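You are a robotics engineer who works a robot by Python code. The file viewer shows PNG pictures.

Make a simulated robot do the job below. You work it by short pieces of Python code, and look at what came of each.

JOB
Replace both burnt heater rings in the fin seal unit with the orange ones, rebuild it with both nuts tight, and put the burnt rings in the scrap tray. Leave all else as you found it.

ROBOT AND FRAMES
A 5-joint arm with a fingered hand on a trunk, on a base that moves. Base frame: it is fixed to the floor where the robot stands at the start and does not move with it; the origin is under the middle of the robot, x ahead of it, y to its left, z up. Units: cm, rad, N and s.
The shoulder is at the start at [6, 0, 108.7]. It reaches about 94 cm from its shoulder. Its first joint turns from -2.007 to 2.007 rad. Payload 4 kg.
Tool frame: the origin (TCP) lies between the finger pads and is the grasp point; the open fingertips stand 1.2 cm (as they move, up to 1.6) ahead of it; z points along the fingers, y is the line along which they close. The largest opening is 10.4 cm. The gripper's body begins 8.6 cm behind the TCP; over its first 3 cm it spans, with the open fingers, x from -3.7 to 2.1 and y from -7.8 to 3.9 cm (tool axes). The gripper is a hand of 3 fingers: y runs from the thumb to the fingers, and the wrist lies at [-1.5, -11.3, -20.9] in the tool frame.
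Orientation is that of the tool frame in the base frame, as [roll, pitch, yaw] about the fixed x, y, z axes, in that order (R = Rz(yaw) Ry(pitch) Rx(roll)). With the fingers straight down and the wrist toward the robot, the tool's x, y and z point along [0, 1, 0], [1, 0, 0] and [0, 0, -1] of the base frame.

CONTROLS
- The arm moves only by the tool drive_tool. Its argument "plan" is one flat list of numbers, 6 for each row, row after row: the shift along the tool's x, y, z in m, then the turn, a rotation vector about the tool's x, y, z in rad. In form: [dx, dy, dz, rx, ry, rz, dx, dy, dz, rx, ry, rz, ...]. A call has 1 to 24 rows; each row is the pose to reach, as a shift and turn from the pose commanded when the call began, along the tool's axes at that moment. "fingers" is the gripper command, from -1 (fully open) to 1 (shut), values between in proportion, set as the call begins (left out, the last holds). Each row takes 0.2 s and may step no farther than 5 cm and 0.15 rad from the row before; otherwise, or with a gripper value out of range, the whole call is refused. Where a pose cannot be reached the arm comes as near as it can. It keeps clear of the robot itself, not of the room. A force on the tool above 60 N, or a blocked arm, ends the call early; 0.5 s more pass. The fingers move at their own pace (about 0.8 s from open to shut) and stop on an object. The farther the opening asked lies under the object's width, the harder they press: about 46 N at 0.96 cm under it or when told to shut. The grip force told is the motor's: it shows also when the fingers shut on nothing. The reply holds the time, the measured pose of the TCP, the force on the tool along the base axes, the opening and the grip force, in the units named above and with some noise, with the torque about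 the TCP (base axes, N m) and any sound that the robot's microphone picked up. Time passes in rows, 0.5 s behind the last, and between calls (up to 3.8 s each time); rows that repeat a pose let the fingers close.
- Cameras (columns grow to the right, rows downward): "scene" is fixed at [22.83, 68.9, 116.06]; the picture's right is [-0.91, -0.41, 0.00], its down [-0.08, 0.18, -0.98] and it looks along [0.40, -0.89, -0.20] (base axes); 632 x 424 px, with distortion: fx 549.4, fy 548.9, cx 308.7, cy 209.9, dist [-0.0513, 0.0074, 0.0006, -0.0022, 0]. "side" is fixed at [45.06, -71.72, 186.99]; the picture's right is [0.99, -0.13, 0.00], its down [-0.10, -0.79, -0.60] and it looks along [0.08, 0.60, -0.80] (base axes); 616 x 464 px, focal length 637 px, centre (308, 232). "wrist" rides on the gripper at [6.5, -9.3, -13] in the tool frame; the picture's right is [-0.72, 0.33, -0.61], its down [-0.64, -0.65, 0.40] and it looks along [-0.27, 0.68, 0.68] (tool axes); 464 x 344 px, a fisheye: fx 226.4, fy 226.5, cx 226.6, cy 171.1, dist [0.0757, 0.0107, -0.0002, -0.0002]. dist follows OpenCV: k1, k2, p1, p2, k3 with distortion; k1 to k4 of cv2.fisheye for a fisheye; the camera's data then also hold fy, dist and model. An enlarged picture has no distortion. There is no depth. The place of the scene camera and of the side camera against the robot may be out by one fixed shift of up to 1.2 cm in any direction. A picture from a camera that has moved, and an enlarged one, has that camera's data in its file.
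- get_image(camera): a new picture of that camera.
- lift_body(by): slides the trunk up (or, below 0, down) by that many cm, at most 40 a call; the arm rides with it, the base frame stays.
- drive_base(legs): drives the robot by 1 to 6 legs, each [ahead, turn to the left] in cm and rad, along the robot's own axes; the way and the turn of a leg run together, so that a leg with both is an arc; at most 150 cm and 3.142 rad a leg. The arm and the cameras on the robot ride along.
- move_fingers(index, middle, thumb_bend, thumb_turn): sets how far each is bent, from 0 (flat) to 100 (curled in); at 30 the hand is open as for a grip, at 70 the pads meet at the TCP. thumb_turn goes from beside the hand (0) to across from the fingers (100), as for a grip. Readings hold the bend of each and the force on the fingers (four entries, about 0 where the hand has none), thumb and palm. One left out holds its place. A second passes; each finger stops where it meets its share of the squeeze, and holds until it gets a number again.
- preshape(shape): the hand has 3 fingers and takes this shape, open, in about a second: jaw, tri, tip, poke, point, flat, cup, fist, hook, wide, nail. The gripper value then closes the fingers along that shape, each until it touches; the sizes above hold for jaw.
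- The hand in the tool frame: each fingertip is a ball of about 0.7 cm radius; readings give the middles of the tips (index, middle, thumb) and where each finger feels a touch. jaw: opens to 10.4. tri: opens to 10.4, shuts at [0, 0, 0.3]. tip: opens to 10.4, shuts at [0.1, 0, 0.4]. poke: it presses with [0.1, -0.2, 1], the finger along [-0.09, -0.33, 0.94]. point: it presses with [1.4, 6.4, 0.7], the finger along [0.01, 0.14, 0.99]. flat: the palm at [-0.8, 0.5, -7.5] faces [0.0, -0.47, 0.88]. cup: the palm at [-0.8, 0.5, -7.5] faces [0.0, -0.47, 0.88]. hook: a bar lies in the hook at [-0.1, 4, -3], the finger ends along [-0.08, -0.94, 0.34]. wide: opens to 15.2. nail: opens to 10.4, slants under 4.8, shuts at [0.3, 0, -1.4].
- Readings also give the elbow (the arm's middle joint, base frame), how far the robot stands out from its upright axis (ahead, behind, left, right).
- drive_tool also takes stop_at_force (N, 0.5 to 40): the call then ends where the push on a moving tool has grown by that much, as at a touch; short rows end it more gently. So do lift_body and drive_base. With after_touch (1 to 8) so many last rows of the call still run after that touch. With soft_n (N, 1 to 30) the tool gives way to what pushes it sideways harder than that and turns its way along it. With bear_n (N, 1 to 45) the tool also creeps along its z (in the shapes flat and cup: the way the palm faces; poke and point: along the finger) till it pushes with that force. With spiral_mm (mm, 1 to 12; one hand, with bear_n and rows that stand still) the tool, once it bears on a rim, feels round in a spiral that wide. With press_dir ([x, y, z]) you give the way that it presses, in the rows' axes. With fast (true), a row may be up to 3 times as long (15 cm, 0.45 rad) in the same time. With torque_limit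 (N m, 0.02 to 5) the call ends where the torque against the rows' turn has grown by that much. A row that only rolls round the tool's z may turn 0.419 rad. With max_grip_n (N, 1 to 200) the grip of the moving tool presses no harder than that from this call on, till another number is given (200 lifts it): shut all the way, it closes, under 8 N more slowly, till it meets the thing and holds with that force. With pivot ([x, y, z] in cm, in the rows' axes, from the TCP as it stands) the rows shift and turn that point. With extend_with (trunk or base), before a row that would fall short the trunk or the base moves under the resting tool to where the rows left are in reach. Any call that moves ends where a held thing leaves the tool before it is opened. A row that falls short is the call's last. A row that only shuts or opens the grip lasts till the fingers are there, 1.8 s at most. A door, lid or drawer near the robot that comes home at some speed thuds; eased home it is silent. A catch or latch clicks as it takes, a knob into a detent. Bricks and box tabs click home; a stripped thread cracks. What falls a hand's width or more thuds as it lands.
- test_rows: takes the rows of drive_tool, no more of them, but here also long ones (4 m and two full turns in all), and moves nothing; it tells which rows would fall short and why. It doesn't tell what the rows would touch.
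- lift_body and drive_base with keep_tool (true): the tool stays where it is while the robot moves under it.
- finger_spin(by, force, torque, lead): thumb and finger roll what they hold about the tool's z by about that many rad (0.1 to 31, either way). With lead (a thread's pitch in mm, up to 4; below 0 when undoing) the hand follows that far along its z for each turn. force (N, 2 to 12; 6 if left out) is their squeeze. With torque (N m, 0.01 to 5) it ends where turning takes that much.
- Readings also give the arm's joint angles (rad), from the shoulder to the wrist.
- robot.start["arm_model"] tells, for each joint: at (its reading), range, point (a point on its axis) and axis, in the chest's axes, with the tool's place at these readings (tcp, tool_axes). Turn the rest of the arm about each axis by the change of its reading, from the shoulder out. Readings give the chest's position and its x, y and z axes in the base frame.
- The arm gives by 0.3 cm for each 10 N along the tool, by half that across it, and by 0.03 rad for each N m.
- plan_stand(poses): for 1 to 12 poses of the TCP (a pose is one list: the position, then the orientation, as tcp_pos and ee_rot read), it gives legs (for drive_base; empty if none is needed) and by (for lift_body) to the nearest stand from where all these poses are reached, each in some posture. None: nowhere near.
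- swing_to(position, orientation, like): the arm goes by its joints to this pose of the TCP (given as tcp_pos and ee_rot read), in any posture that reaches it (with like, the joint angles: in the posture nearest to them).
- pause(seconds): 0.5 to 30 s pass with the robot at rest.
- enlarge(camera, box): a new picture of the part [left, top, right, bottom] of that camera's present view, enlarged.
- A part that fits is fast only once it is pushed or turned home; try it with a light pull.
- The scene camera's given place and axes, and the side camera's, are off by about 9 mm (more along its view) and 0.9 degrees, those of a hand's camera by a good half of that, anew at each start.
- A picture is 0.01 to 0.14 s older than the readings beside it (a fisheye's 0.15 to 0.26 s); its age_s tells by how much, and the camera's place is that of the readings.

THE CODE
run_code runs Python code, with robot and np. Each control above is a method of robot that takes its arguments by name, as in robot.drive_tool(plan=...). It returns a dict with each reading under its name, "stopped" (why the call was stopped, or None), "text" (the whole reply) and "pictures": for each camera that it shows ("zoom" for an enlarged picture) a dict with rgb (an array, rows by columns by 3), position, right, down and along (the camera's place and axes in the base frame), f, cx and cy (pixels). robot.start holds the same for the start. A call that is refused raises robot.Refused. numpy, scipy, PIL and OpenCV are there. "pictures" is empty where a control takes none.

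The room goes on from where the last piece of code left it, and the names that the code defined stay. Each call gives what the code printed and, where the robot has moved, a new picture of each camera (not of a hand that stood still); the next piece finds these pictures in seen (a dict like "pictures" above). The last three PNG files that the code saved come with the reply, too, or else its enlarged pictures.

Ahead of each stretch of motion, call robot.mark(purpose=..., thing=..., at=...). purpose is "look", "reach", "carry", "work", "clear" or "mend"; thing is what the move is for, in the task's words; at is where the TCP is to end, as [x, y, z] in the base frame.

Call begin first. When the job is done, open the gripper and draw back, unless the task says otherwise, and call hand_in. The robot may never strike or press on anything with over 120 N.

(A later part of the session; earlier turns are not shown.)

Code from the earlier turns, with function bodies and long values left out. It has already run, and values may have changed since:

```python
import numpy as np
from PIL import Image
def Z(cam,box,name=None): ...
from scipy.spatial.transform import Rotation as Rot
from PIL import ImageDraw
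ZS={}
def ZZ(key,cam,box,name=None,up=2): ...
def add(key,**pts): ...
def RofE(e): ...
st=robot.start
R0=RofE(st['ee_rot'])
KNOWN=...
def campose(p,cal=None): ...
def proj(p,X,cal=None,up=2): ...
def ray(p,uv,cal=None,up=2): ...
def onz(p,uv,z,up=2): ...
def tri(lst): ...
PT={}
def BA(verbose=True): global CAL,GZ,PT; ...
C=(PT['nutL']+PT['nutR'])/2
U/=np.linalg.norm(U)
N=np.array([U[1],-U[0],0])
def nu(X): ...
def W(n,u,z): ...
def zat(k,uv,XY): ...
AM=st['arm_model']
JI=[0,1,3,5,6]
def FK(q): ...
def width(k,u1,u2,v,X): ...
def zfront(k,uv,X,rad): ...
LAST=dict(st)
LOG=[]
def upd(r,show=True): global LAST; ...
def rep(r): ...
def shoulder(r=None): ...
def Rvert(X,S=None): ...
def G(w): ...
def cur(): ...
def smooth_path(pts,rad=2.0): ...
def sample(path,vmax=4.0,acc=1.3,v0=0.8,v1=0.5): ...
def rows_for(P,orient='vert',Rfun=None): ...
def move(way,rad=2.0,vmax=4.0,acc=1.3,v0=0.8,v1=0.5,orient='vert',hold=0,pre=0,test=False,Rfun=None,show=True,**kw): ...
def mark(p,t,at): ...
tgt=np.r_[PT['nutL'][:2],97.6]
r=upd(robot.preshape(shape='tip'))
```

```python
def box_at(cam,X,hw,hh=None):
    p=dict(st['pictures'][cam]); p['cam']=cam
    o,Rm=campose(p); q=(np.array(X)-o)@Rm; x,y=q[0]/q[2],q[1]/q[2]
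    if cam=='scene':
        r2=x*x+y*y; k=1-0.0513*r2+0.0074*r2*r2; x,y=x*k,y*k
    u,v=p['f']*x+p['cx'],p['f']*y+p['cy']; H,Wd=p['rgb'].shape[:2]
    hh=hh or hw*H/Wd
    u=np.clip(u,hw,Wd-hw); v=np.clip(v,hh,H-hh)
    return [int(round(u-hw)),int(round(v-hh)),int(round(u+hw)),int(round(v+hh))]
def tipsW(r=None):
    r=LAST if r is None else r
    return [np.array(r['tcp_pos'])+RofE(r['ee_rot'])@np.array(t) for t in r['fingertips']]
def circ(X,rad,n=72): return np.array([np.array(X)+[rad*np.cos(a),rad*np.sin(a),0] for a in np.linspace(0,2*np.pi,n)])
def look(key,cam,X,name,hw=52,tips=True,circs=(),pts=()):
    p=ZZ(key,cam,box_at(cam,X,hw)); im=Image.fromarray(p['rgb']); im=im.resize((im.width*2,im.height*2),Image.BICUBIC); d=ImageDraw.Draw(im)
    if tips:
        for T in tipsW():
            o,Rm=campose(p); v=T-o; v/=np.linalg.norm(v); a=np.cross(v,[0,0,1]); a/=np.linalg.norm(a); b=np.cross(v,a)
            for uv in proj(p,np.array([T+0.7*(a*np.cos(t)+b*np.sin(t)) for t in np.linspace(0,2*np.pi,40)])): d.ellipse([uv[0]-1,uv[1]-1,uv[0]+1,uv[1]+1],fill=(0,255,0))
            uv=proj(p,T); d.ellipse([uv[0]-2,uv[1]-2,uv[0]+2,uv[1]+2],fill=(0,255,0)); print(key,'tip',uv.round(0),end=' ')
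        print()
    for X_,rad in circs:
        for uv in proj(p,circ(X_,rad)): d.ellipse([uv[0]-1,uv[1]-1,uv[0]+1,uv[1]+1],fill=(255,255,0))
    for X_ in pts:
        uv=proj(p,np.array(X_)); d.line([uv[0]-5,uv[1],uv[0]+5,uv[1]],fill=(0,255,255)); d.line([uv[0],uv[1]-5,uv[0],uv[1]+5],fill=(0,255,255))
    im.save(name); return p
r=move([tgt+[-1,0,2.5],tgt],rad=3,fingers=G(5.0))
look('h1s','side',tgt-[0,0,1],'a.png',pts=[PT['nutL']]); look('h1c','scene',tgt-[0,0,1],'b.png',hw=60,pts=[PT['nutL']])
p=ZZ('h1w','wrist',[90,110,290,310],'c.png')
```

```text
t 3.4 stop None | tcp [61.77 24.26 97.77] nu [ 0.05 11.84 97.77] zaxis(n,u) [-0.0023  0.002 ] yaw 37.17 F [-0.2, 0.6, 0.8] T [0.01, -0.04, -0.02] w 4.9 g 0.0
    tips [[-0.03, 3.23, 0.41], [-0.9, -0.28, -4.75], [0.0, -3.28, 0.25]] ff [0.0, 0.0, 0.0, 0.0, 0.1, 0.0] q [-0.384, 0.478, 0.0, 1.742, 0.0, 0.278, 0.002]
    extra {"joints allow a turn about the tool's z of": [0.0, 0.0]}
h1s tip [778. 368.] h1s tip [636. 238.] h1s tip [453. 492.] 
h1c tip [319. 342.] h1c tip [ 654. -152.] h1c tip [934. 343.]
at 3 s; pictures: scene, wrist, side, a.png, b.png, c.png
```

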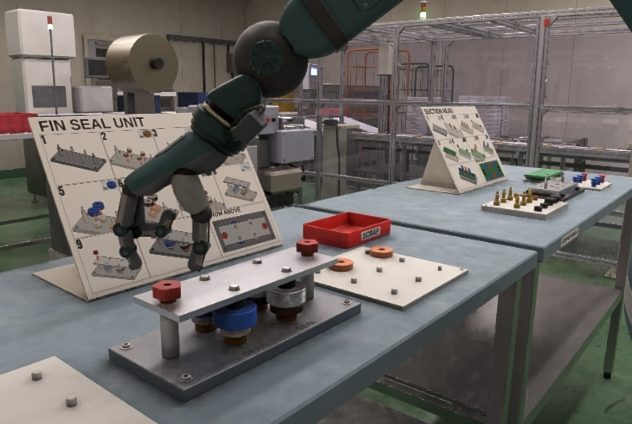

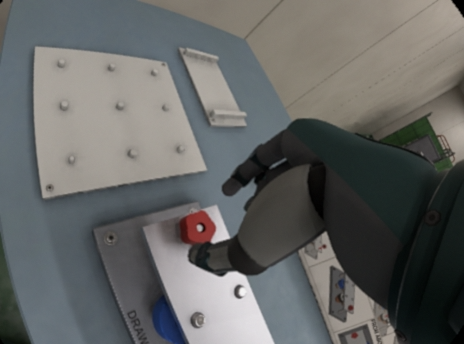

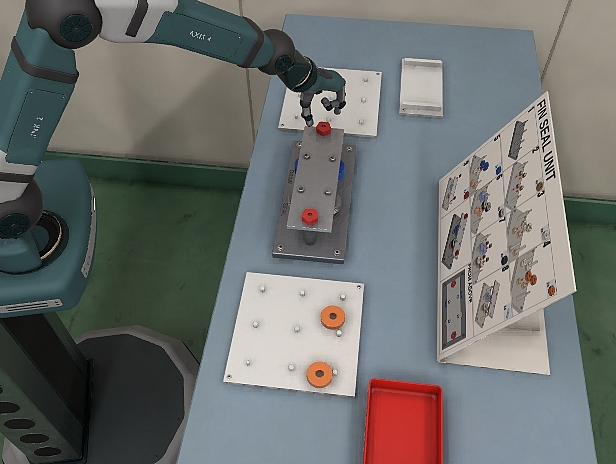

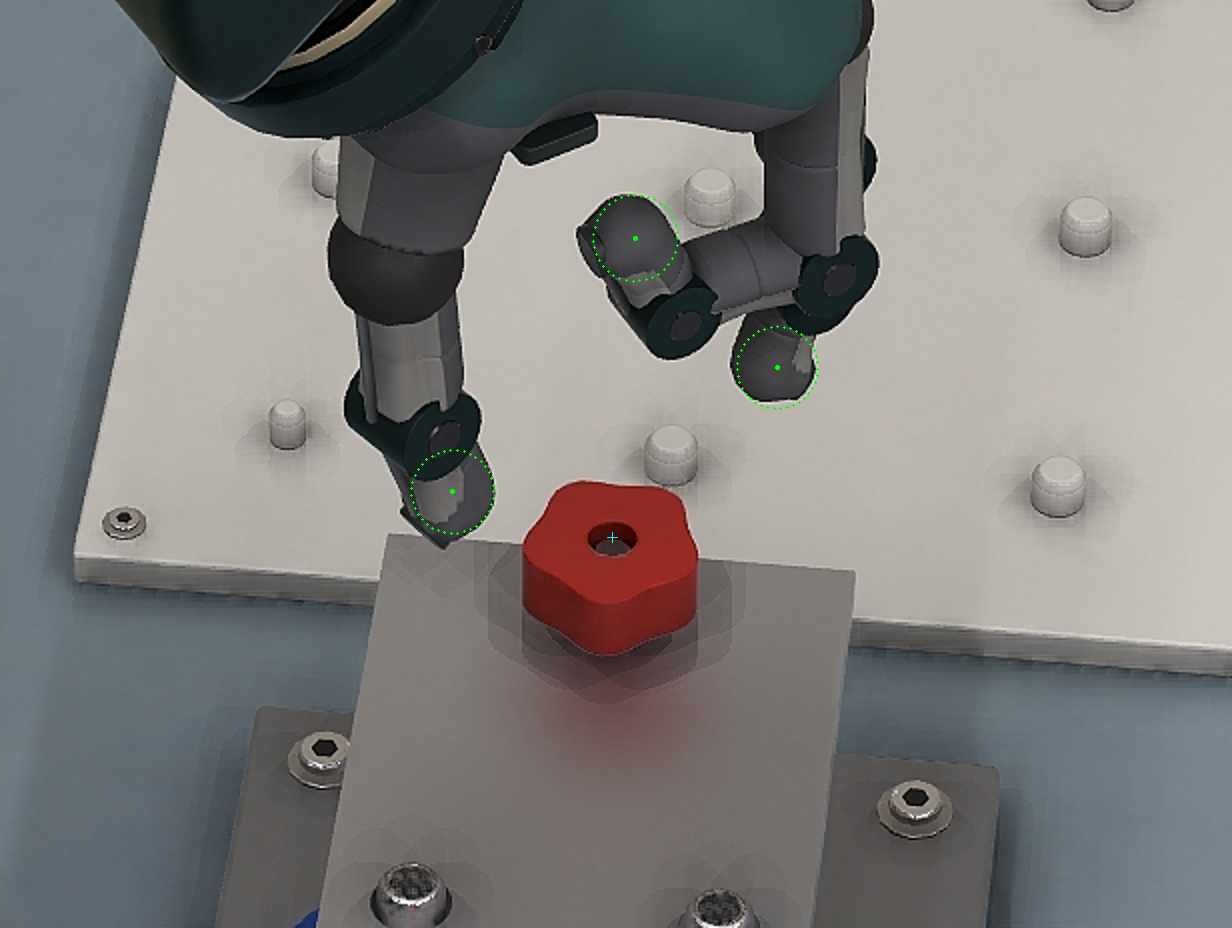

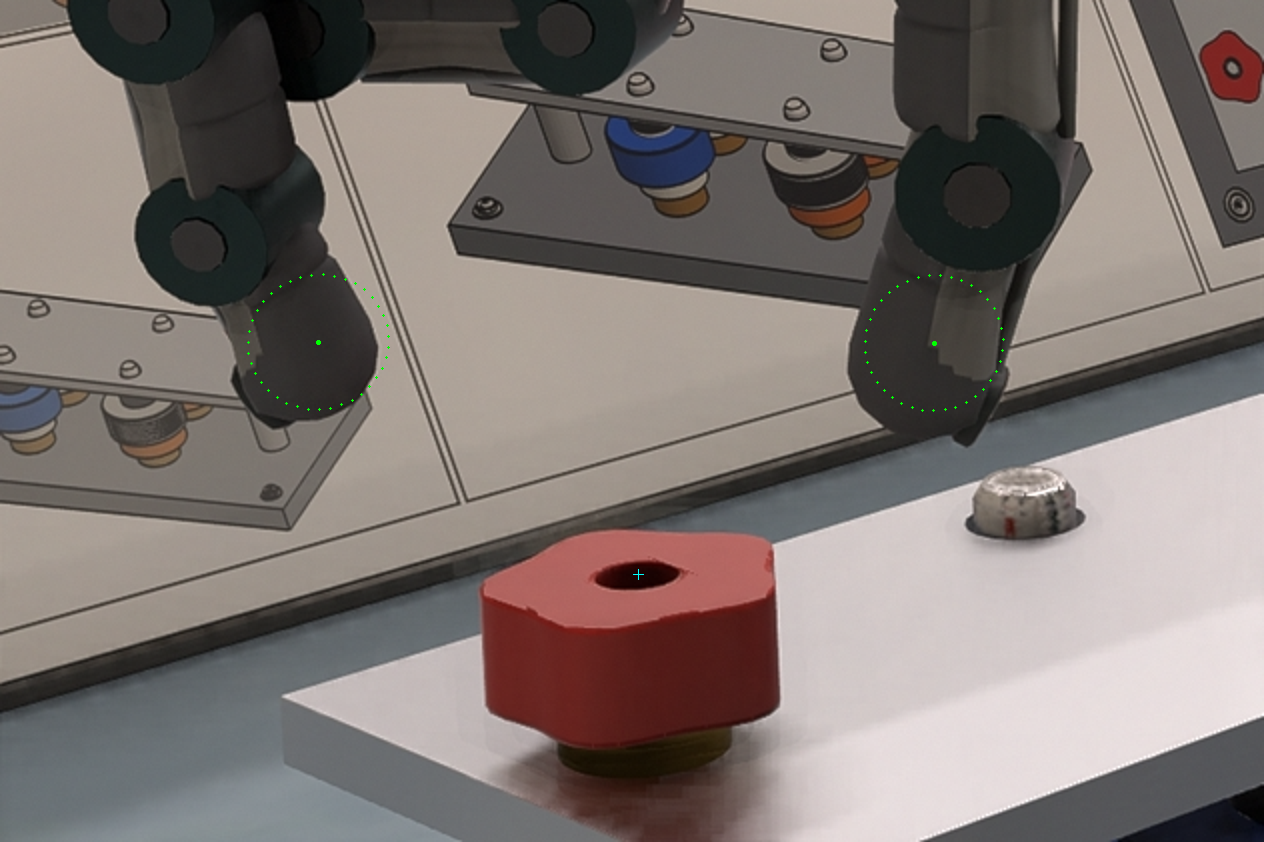

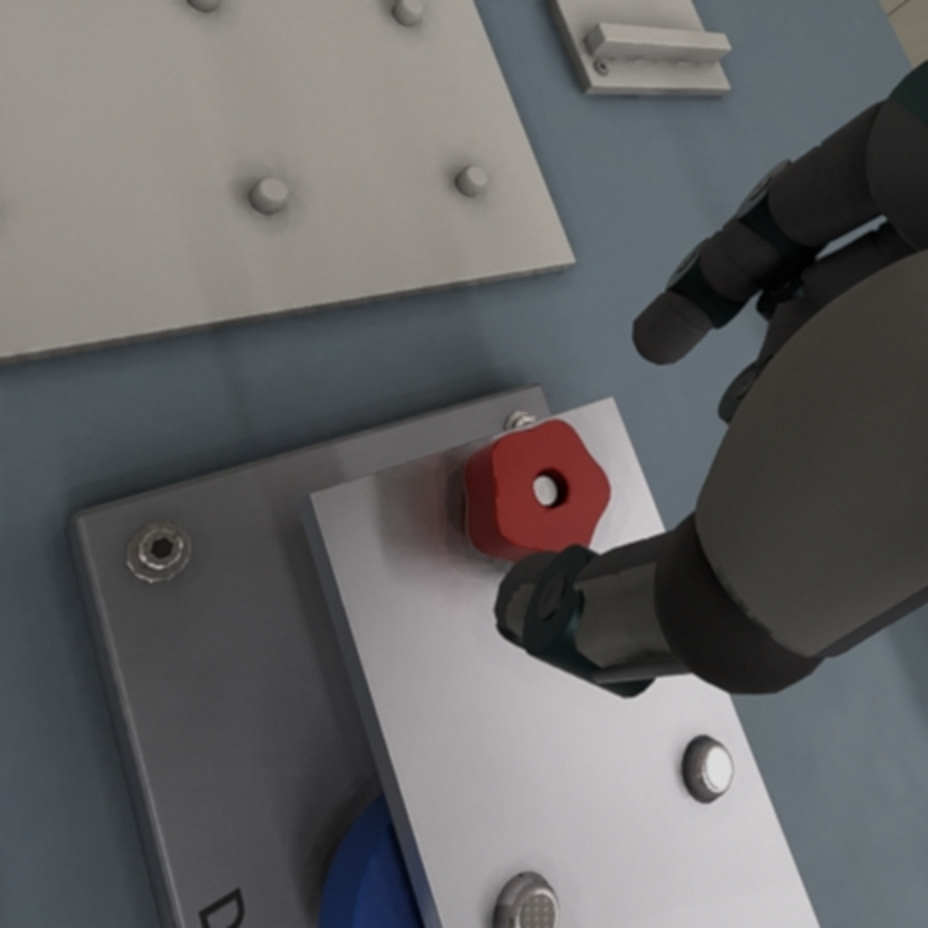

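```python
add('h1w',nutL=(551,488),pLN=(309,494),pLF=(611,397),bLN=(162,548),DF=(716,769),L01=(272,193),L02=(475,181),LcFm=(575,262))
T=tipsW()
KNOWN+=[('h1c',T[0],(309,349),0.1),('h1c',T[2],(928,355),0.1),('h1s',T[0],(774,362),0.1),('h1s',T[1],(632,238),0.1),('h1s',T[2],(451,494),0.1),('h1w',T[0],(667,330),0.1)]
def frame():
    global C,U,N
    C=(PT['nutL']+PT['nutR'])/2; U=PT['nutL']-PT['nutR']; U/=np.linalg.norm(U); N=np.array([U[1],-U[0],0])
    print('C',C.round(2),'ang',np.degrees(np.arctan2(N[1],N[0])).round(2),'half',np.linalg.norm(PT['nutL']-C).round(3))
BA(); frame()
print(PT['nutL'],PT['nutR'])
```

```text
rms 0.460908191133724
known [-0.4 -0.7 -0.4  0.1 -0.5 -0.1 -0.4 -0.2 -0.5  1.2  0.1  0.1 -0.  -0.5  0.4  0.6  0.4 -0.4  0.1 -0.8 -0.2  1.7]
scene [-1.4687  0.5753  0.632  -0.0054 -0.0046 -0.0112]
side [0.185  0.027  0.1468 0.0048 0.0021 0.0134]
wrist [ 0.2858 -0.0768 -0.2861  0.0077 -0.0018 -0.0005]
{'nut': np.float64(94.95), 'shaft': np.float64(93.54), 'plate': np.float64(93.03), 'scr': np.float64(87.01), 'peg': np.float64(86.57), 'board': np.float64(85.77), 'bs': np.float64(86.01), 'ring': np.float64(87.02)}
C [58.62 12.74 94.95] ang -15.19 half 11.794
[61.71017067 24.12101249 94.95320139] [55.53071055  1.35625389 94.95320139]
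at 3 s; pictures: none, as the robot has not moved
```

```python
tgt=np.r_[PT['nutL'][:2],94.68]
mark('reach','left nut',tgt)
r=move([tgt],vmax=1.2,fingers=G(4.4))
mark('work','left nut',tgt+[0,0,0.1])
r=upd(robot.finger_spin(by=-6.28,force=10,lead=-1.25)); print(r['text'])
look('h2s','side',tgt,'a.png',pts=[PT['nutL']]); look('h2c','scene',tgt,'b.png',hw=60,pts=[PT['nutL']])
```

```text
t 4.5 stop None | tcp [61.6  24.12 94.45] nu [-0.11 11.76 94.45] zaxis(n,u) [-0.0021 -0.0016] yaw 37.03 F [-0.9, 0.8, -0.6] T [-0.01, -0.01, -0.01] w 4.25 g 0.1
    tips [[-0.02, 2.95, 0.38], [-0.94, -0.35, -4.72], [-0.04, -2.99, 0.32]] ff [0.0, 0.0, 0.0, 0.0, 0.0, 0.1] q [-0.384, 0.525, 0.0, 1.772, 0.0, 0.199, 0.0]
    extra {"joints allow a turn about the tool's z of": [0.0, 0.0]}
t 8.0 stop the wrist has no room to roll | tcp [61.64 24.16 94.41] nu [-0.08 11.81 94.41] zaxis(n,u) [-0.0005 -0.0004] yaw 37.03 F [1.1, 0.3, 0.7] T [0.03, -0.03, -0.04] w 2.35 g 10.0
    tips [[0.01, 1.91, 0.35], [-0.93, -0.15, -5.8], [0.01, -2.05, 0.38]] ff [10.1, 0.0, 0.0, 0.0, 8.9, 0.1] q [-0.384, 0.527, 0.0, 1.77, 0.0, 0.199, 0.002]
    extra {'mean force': [1.6, 0.41, 0.28], 'touch': [[0.01, 1.52, 0.32], None, [-0.01, -1.4, 0.33]], 'fingers rolled': 0.0, 'strokes': 0}
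t: 8.0
tcp_pos: [61.64, 24.16, 94.41]
ee_rot: [-3.141, 0.0, 1.952]
force: [1.1, 0.3, 0.7]
mean force: [1.6, 0.41, 0.28]
wrist_torque: [0.03, -0.03, -0.04]
gripper_width: 2.35
grasp_force: 10.0
shape: tip
bend: [60.0, 100.0, 61.0, 100.0]
finger forces: [10.1, 0.0, 0.0, 0.0, 8.9, 0.1]
fingertips: [[0.01, 1.91, 0.35], [-0.93, -0.15, -5.8], [0.01, -2.05, 0.38]]
touch: [[0.01, 1.52, 0.32], -, [-0.01, -1.4, 0.33]]
joint angles: [-0.384, 0.527, 0.0, 1.77, 0.0, 0.199, 0.002]
elbow: [24.58, 7.49, 136.15]
trunk travel left (down, up): [-60.0, 39.0]
robot x, y, heading: [-0.27, -0.3, 0.0]
stands out: [66.4, 28.6, 32.6, 32.6]
chest position: [0.01, 0.03, 108.77]
chest axes: [[1.0, 0.0, -0.0002], [0.0, 1.0, -0.0001], [0.0002, 0.0001, 1.0]]
fingers rolled: 0.0
strokes: 0
stopped: the wrist has no room to roll
h2s tip [700. 453.] h2s tip [633. 260.] h2s tip [506. 534.] 
h2c tip [454. 472.] h2c tip [ 651. -119.] h2c tip [830. 485.]
at 8 s; pictures: scene, wrist, side, a.png, b.png
```

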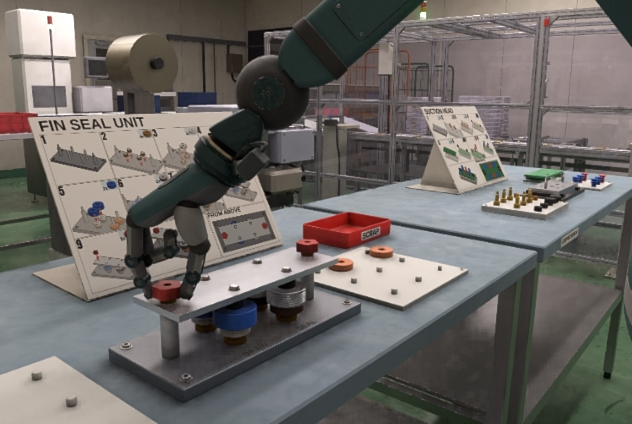

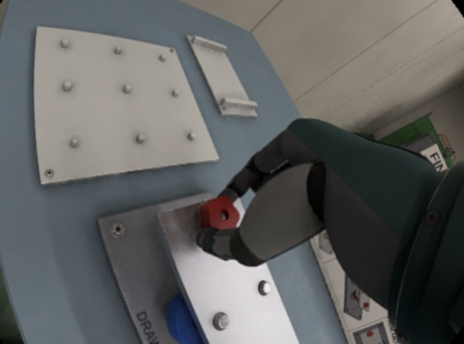

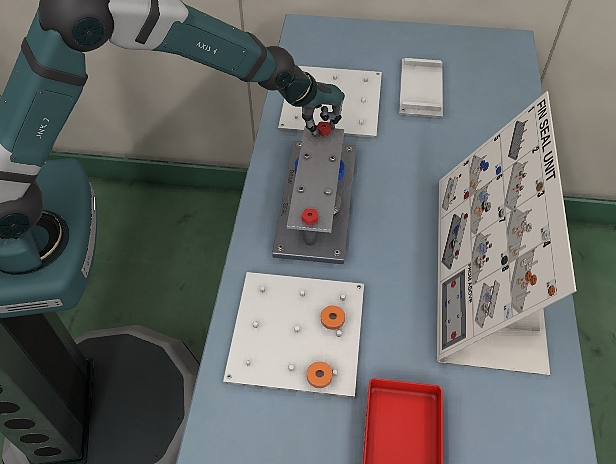

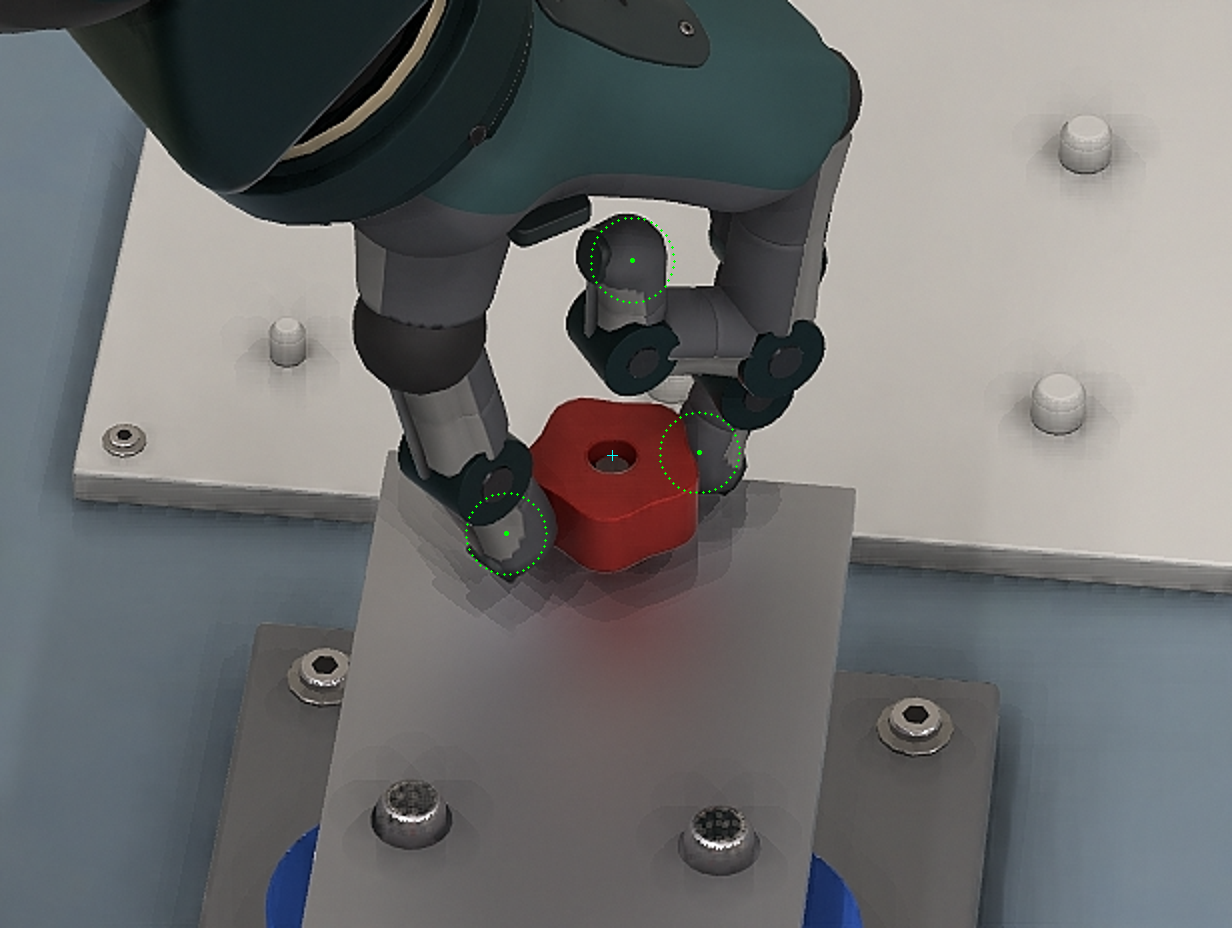

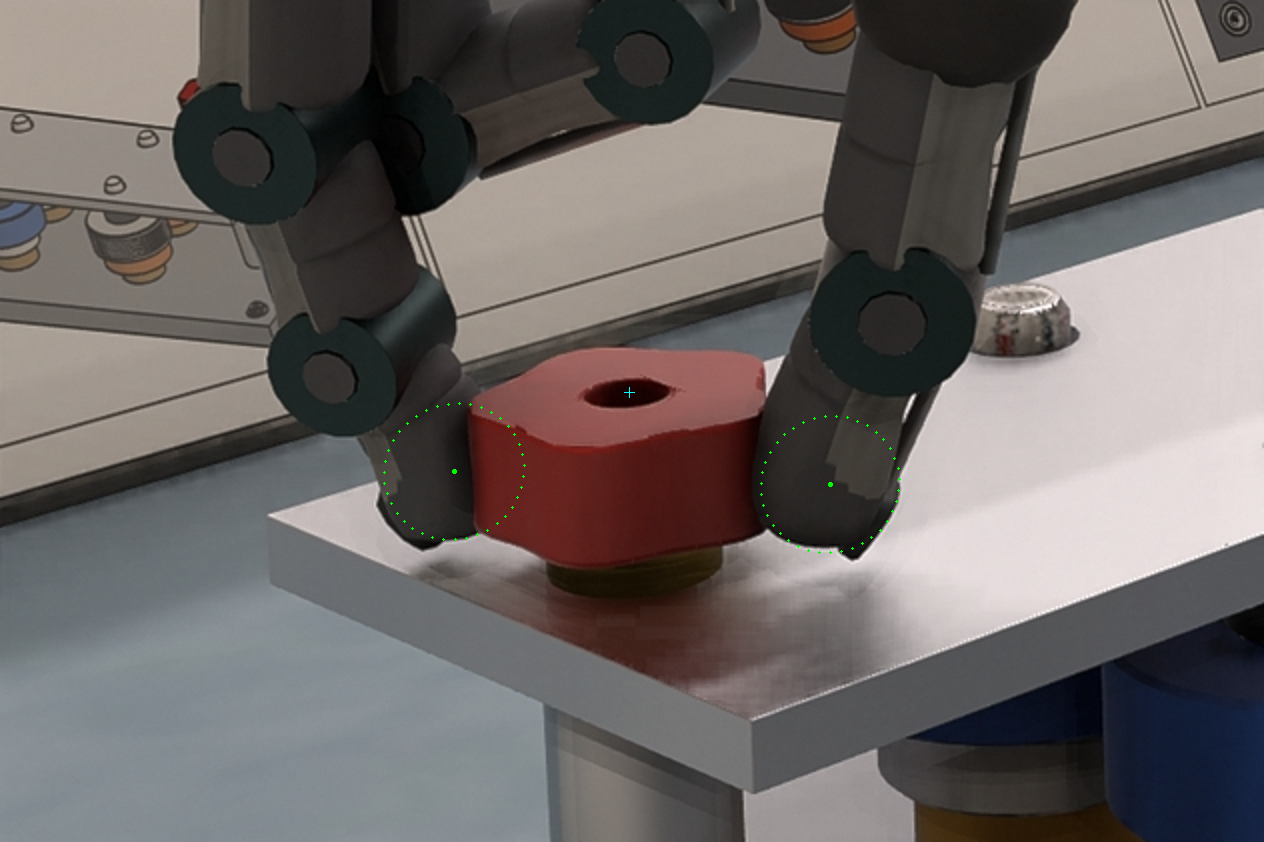

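```python
mark('work','left nut',tgt)
try:
    r=upd(robot.finger_spin(by=-1.5,force=12)); print(r['text'])
except robot.Refused as e: print('refused',e)
look('h3s','side',tgt,'a.png',pts=[PT['nutL']]); look('h3c','scene',tgt,'b.png',hw=60,pts=[PT['nutL']])
```

```text
t 14.9 stop None | tcp [61.6  24.15 94.42] nu [-0.11 11.79 94.42] zaxis(n,u) [-0.0005 -0.0004] yaw 37.03 F [0.4, 1.2, 0.6] T [-0.01, -0.01, -0.03] w 3.34 g 0.0
    tips [[0.25, 2.4, 0.43], [-0.96, -0.29, -5.1], [-0.32, -2.39, 0.33]] ff [0.0, 0.0, 0.0, 0.0, 0.0, 0.0] q [-0.384, 0.527, 0.0, 1.77, 0.0, 0.201, 0.002]
    extra {'fingers rolled': -1.501, 'strokes': 3}
t: 14.9
tcp_pos: [61.6, 24.15, 94.42]
ee_rot: [-3.141, 0.0, 1.952]
force: [0.4, 1.2, 0.6]
wrist_torque: [-0.01, -0.01, -0.03]
gripper_width: 3.34
grasp_force: 0.0
shape: tip
bend: [57.0, 96.0, 57.0, 100.0]
finger forces: [0.0, 0.0, 0.0, 0.0, 0.0, 0.0]
fingertips: [[0.25, 2.4, 0.43], [-0.96, -0.29, -5.1], [-0.32, -2.39, 0.33]]
joint angles: [-0.384, 0.527, 0.0, 1.77, 0.0, 0.201, 0.002]
elbow: [24.5, 7.64, 136.13]
trunk travel left (down, up): [-60.0, 39.0]
robot x, y, heading: [-0.27, -0.3, 0.0]
stands out: [66.4, 28.6, 32.6, 32.6]
chest position: [0.0, 0.03, 108.77]
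chest axes: [[1.0, -0.0002, 0.0], [0.0002, 1.0, -0.0001], [0.0, 0.0001, 1.0]]
fingers rolled: -1.501
strokes: 3
h3s tip [714. 439.] h3s tip [623. 296.] h3s tip [497. 550.] 
h3c tip [404. 485.] h3c tip [672. -55.] h3c tip [875. 469.]
at 15 s; pictures: scene, wrist, side, a.png, b.png
```

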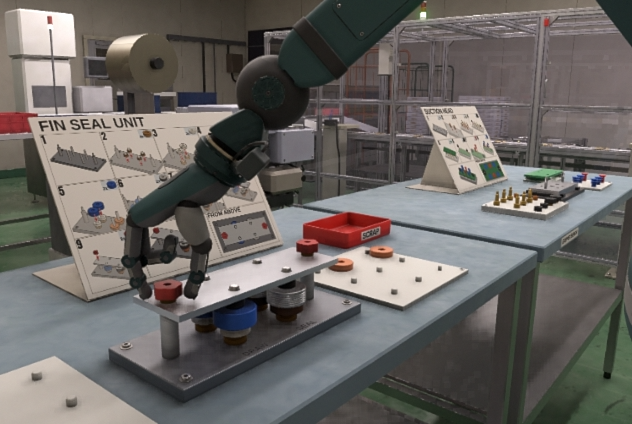

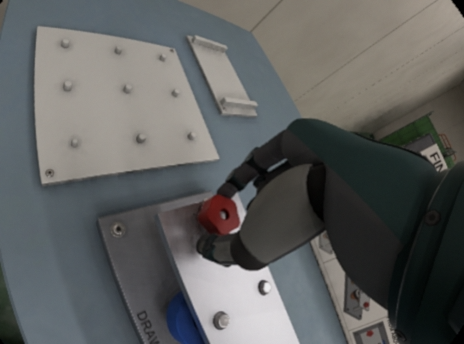

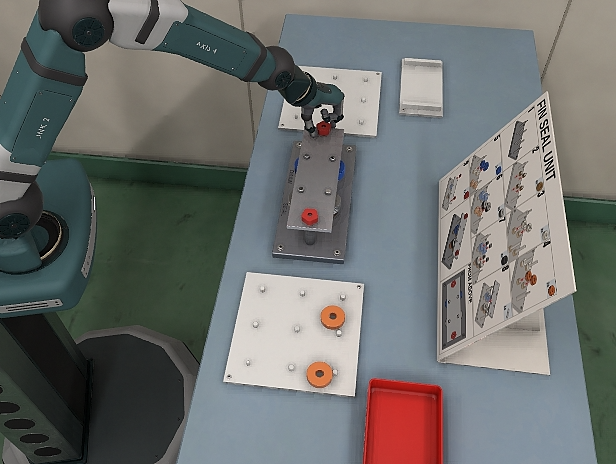

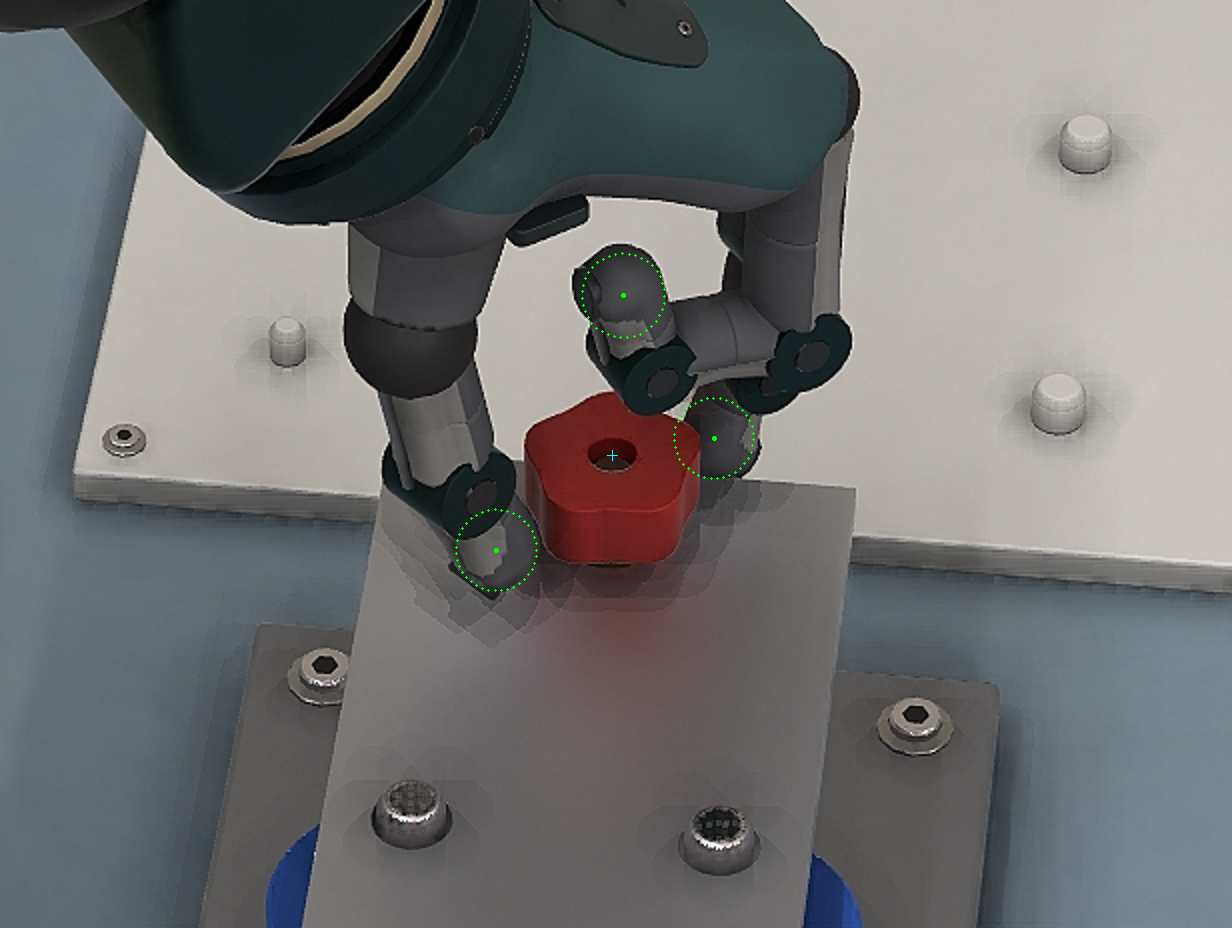

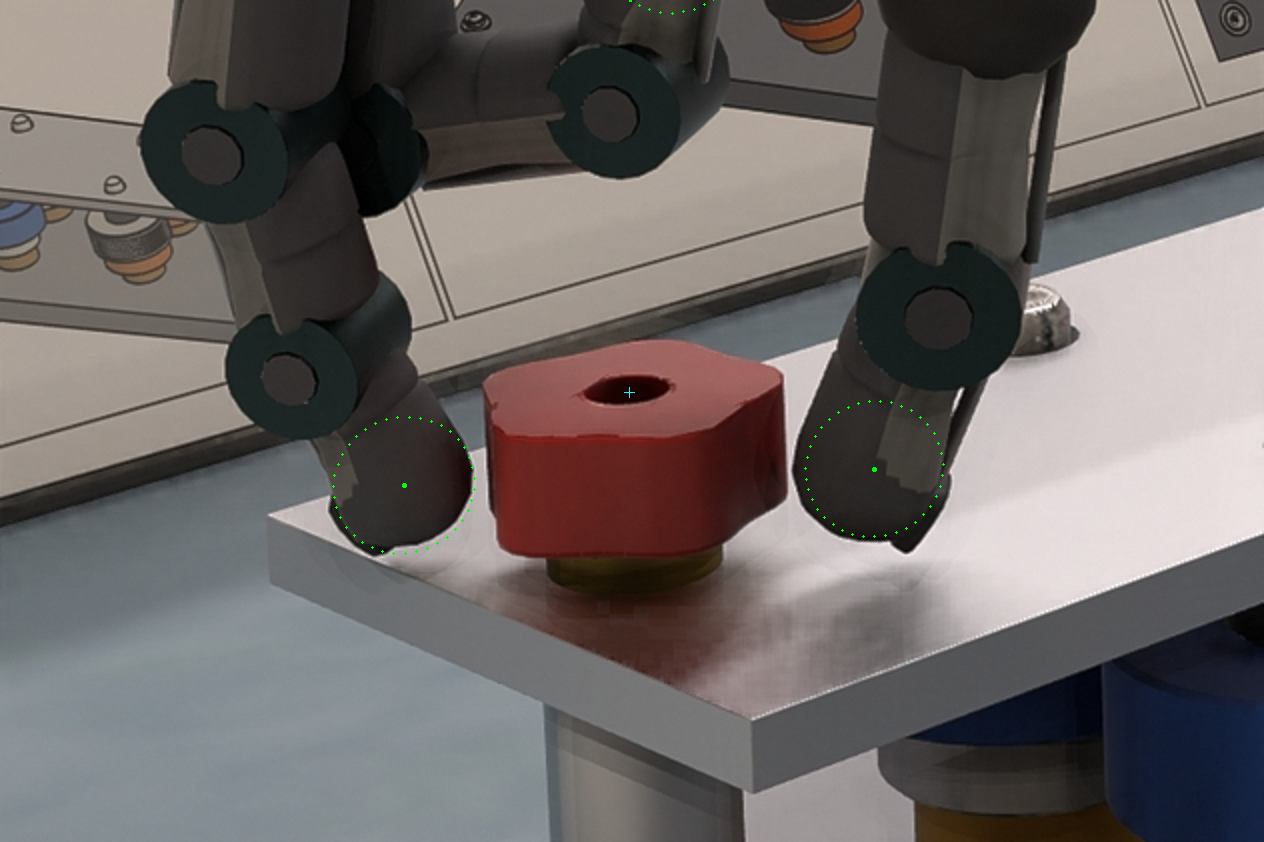

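```python
mark('work','left nut',tgt)
r=upd(robot.finger_spin(by=-6.0,force=8))
look('h4s','side',tgt,'a.png',pts=[PT['nutL']]); look('h4c','scene',tgt,'b.png',hw=60,pts=[PT['nutL']])
```

```text
t 39.7 stop None | tcp [61.6  24.16 94.42] nu [-0.12 11.8  94.42] zaxis(n,u) [-0.0005 -0.0004] yaw 37.03 F [-0.3, 0.0, -0.4] T [0.02, -0.02, 0.0] w 3.2 g 0.1
    tips [[-0.02, 2.51, 0.4], [-0.79, -0.21, -5.03], [0.02, -2.3, 0.3]] ff [0.1, 0.0, 0.1, 0.0, 0.1, 0.0] q [-0.384, 0.527, 0.0, 1.77, 0.0, 0.201, 0.002]
    extra {'mean force': [0.72, 0.14, 0.54], 'fingers rolled': -5.986, 'strokes': 11}
h4s tip [727. 444.] h4s tip [622. 291.] h4s tip [491. 535.] 
h4c tip [402. 473.] h4c tip [659. -44.] h4c tip [857. 478.]
at 40 s; pictures: scene, wrist, side, a.png, b.png
```

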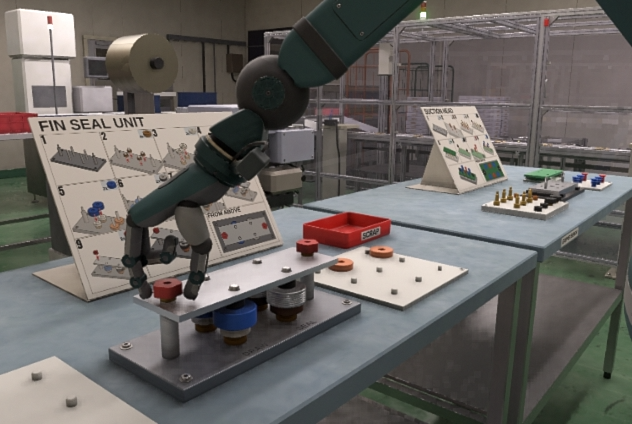

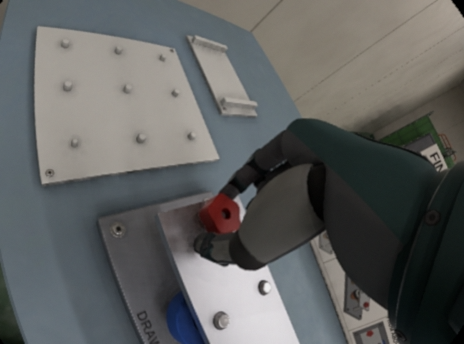

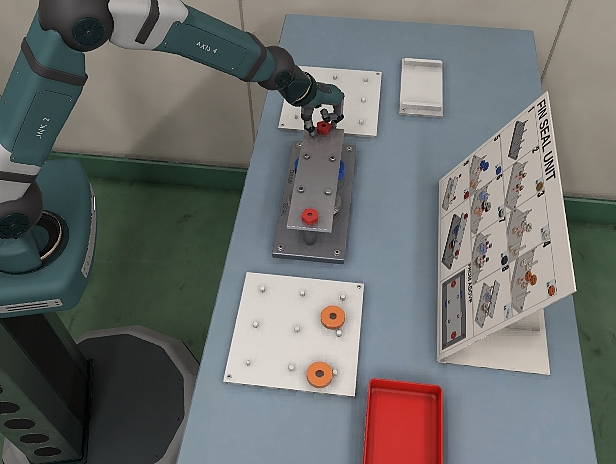

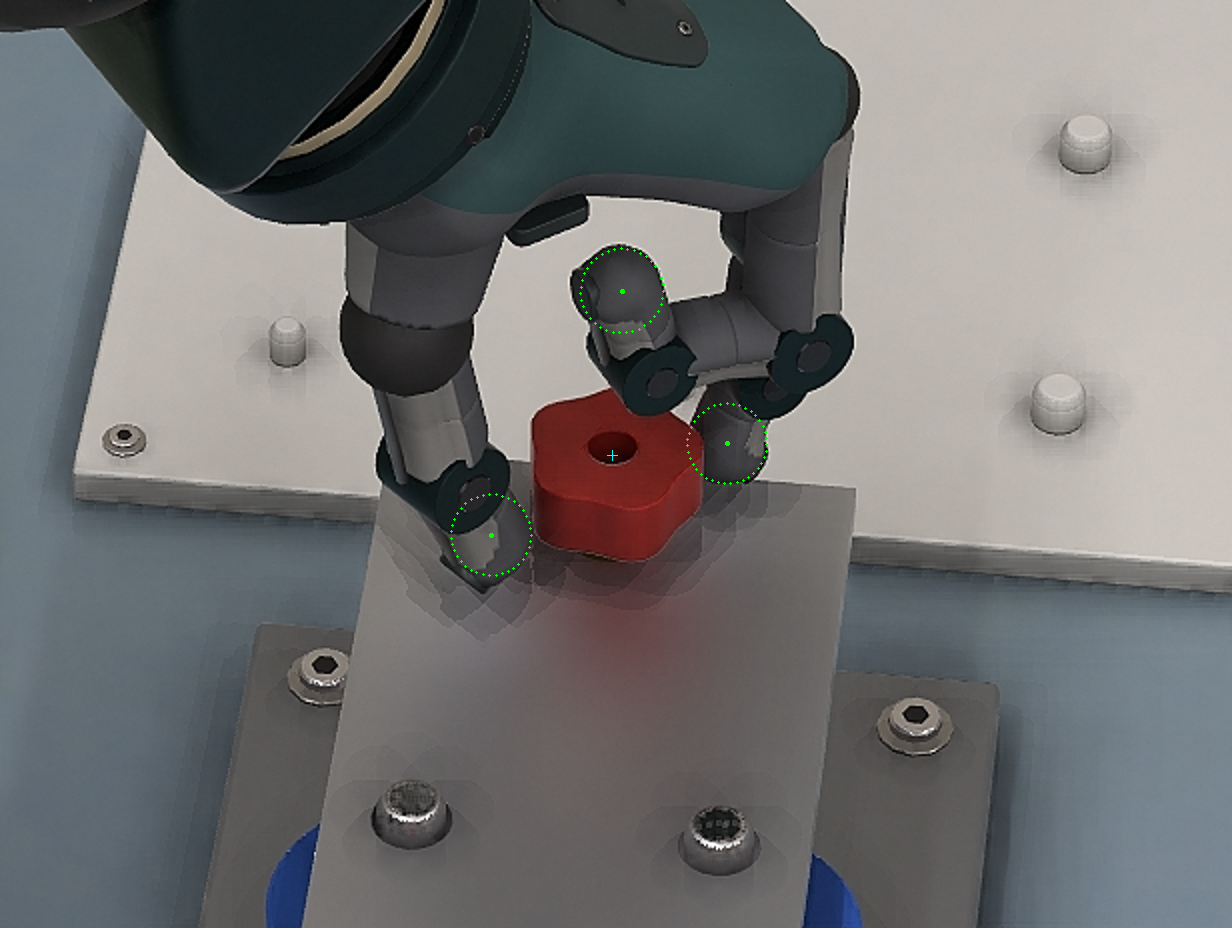

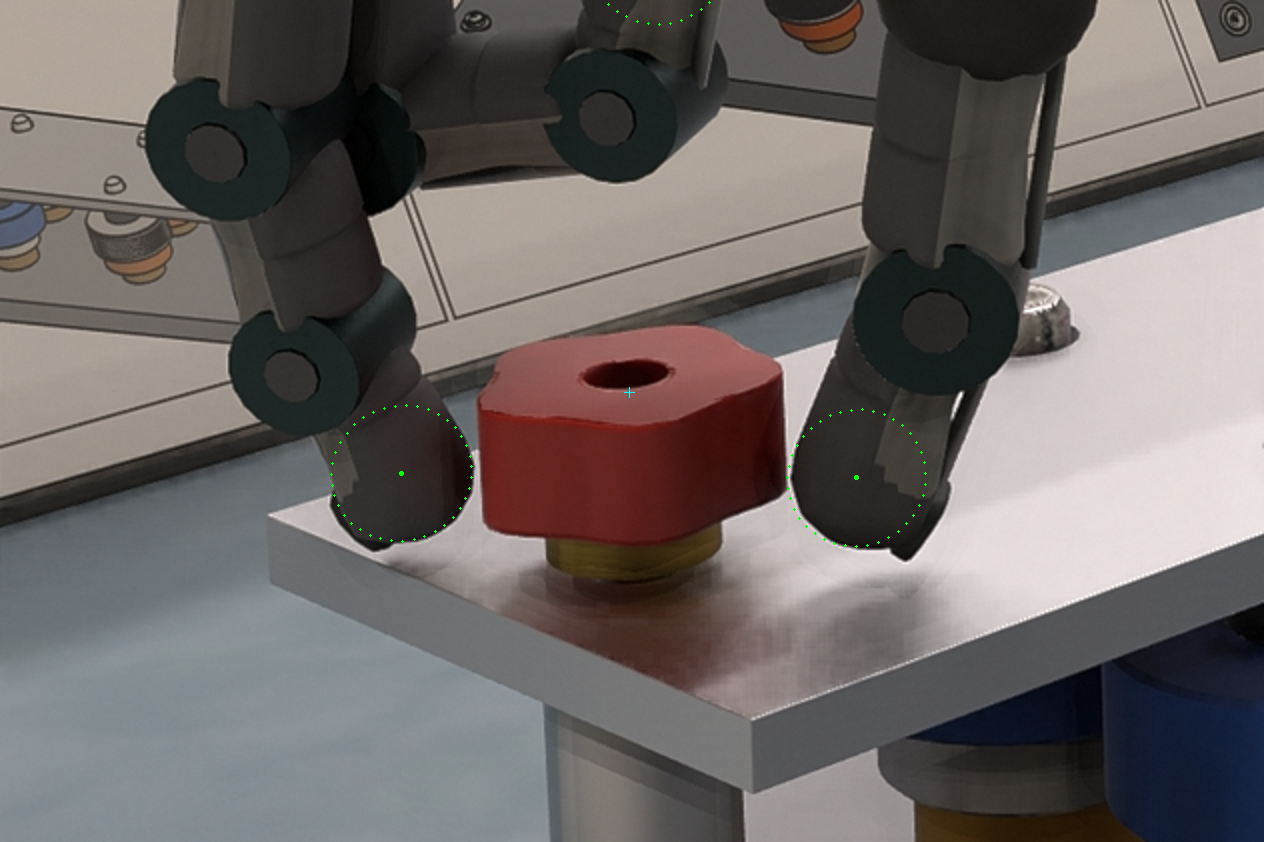

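```python
import time
CMD=None
def cur():
    if CMD is None: return np.array(LAST['tcp_pos'],float),RofE(LAST['ee_rot'])
    return CMD[0].copy(),CMD[1].copy()
def meas(): return np.array(LAST['tcp_pos'],float),RofE(LAST['ee_rot'])
def send(rows,show=True,**kw):
    global CMD
    p0,R0_=cur()
    r=robot.drive_tool(plan=[float(x) for r_ in rows for x in r_],**kw)
    if r['stopped'] or any(k in kw for k in('bear_n','soft_n','spiral_mm')): CMD=None
    else: CMD=(p0+R0_@rows[-1][:3]*100,R0_@Rot.from_rotvec(rows[-1][3:]).as_matrix())
    upd(r,show)
    if CMD is not None and show:
        e=meas()[0]-CMD[0]; print('    meas-cmd (n,u,z)',np.round([e@N,e@U,e[2]],2),'rot',Rot.from_matrix(CMD[1].T@meas()[1]).as_rotvec().round(4))
    return r
def move(way,rad=2.0,vmax=4.0,acc=1.3,v0=0.8,v1=0.5,orient='vert',hold=0,pre=0,test=False,Rfun=None,show=True,**kw):
    p0,_=cur(); P=sample(smooth_path([p0]+list(way),rad),vmax,acc,v0,v1)
    rows=rows_for(P,orient,Rfun); rows=[np.zeros(6)]*pre+rows+[rows[-1]]*hold
    if test: 
        print(len(rows),robot.test_rows(plan=[float(x) for r_ in rows for x in r_])['text']); return
    return send(rows,show,**kw)
def spin(**kw):
    global CMD
    r=upd(robot.finger_spin(**kw))
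    if 'lead' in kw and r.get('strokes'): CMD=None
    return r
t0=time.time()
mark('work','left nut',np.r_[PT['nutL'][:2],95.3])
r=move([np.r_[PT['nutL'][:2],94.9]])
r=spin(by=-18,force=6,lead=-1.5); print(time.time()-t0)
look('h4s','side',tgt,'a.png',pts=[PT['nutL']]); look('h4c','scene',tgt,'b.png',hw=60,pts=[PT['nutL']])
```

```text
t 40.2 stop None | tcp [61.78 24.03 95.04] nu [ 0.09 11.72 95.04] zaxis(n,u) [-0.0005 -0.0004] yaw 37.03 F [-0.4, 0.3, 0.6] T [0.0, -0.02, 0.03] w 3.31 g 0.1
    tips [[0.05, 2.5, 0.54], [-0.93, -0.43, -4.84], [-0.07, -2.51, 0.29]] ff [0.0, 0.0, 0.1, 0.0, 0.0, 0.1] q [-0.382, 0.52, 0.0, 1.763, 0.0, 0.213, 0.0]
    extra {"joints allow a turn about the tool's z of": [0.0, 0.0]}
    meas-cmd (n,u,z) [ 0.09 -0.07  0.14] rot [0.0006 0.     0.0024]
t 43.1 stop the wrist has no room to roll | tcp [61.77 24.09 95.06] nu [ 0.07 11.78 95.06] zaxis(n,u) [-0.0005 -0.0004] yaw 37.03 F [0.0, -0.8, 0.8] T [0.03, -0.01, 0.01] w 2.69 g 6.0
    tips [[0.0, 1.86, 0.43], [-0.87, -0.31, -5.82], [0.02, -2.18, 0.29]] ff [5.8, 0.1, 0.1, 0.0, 5.4, 0.0] q [-0.382, 0.522, 0.0, 1.763, 0.0, 0.211, 0.0]
    extra {'mean force': [0.44, -0.04, 0.04], 'touch': [[0.11, 1.5, 0.36], None, [-0.14, -1.43, 0.22]], 'fingers rolled': 0.0, 'strokes': 0}
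5.014078855514526
h4s tip [706. 432.] h4s tip [631. 233.] h4s tip [507. 507.] 
h4c tip [451. 415.] h4c tip [ 656. -183.] h4c tip [834. 414.]
at 43 s; pictures: scene, wrist, side, a.png, b.png
```

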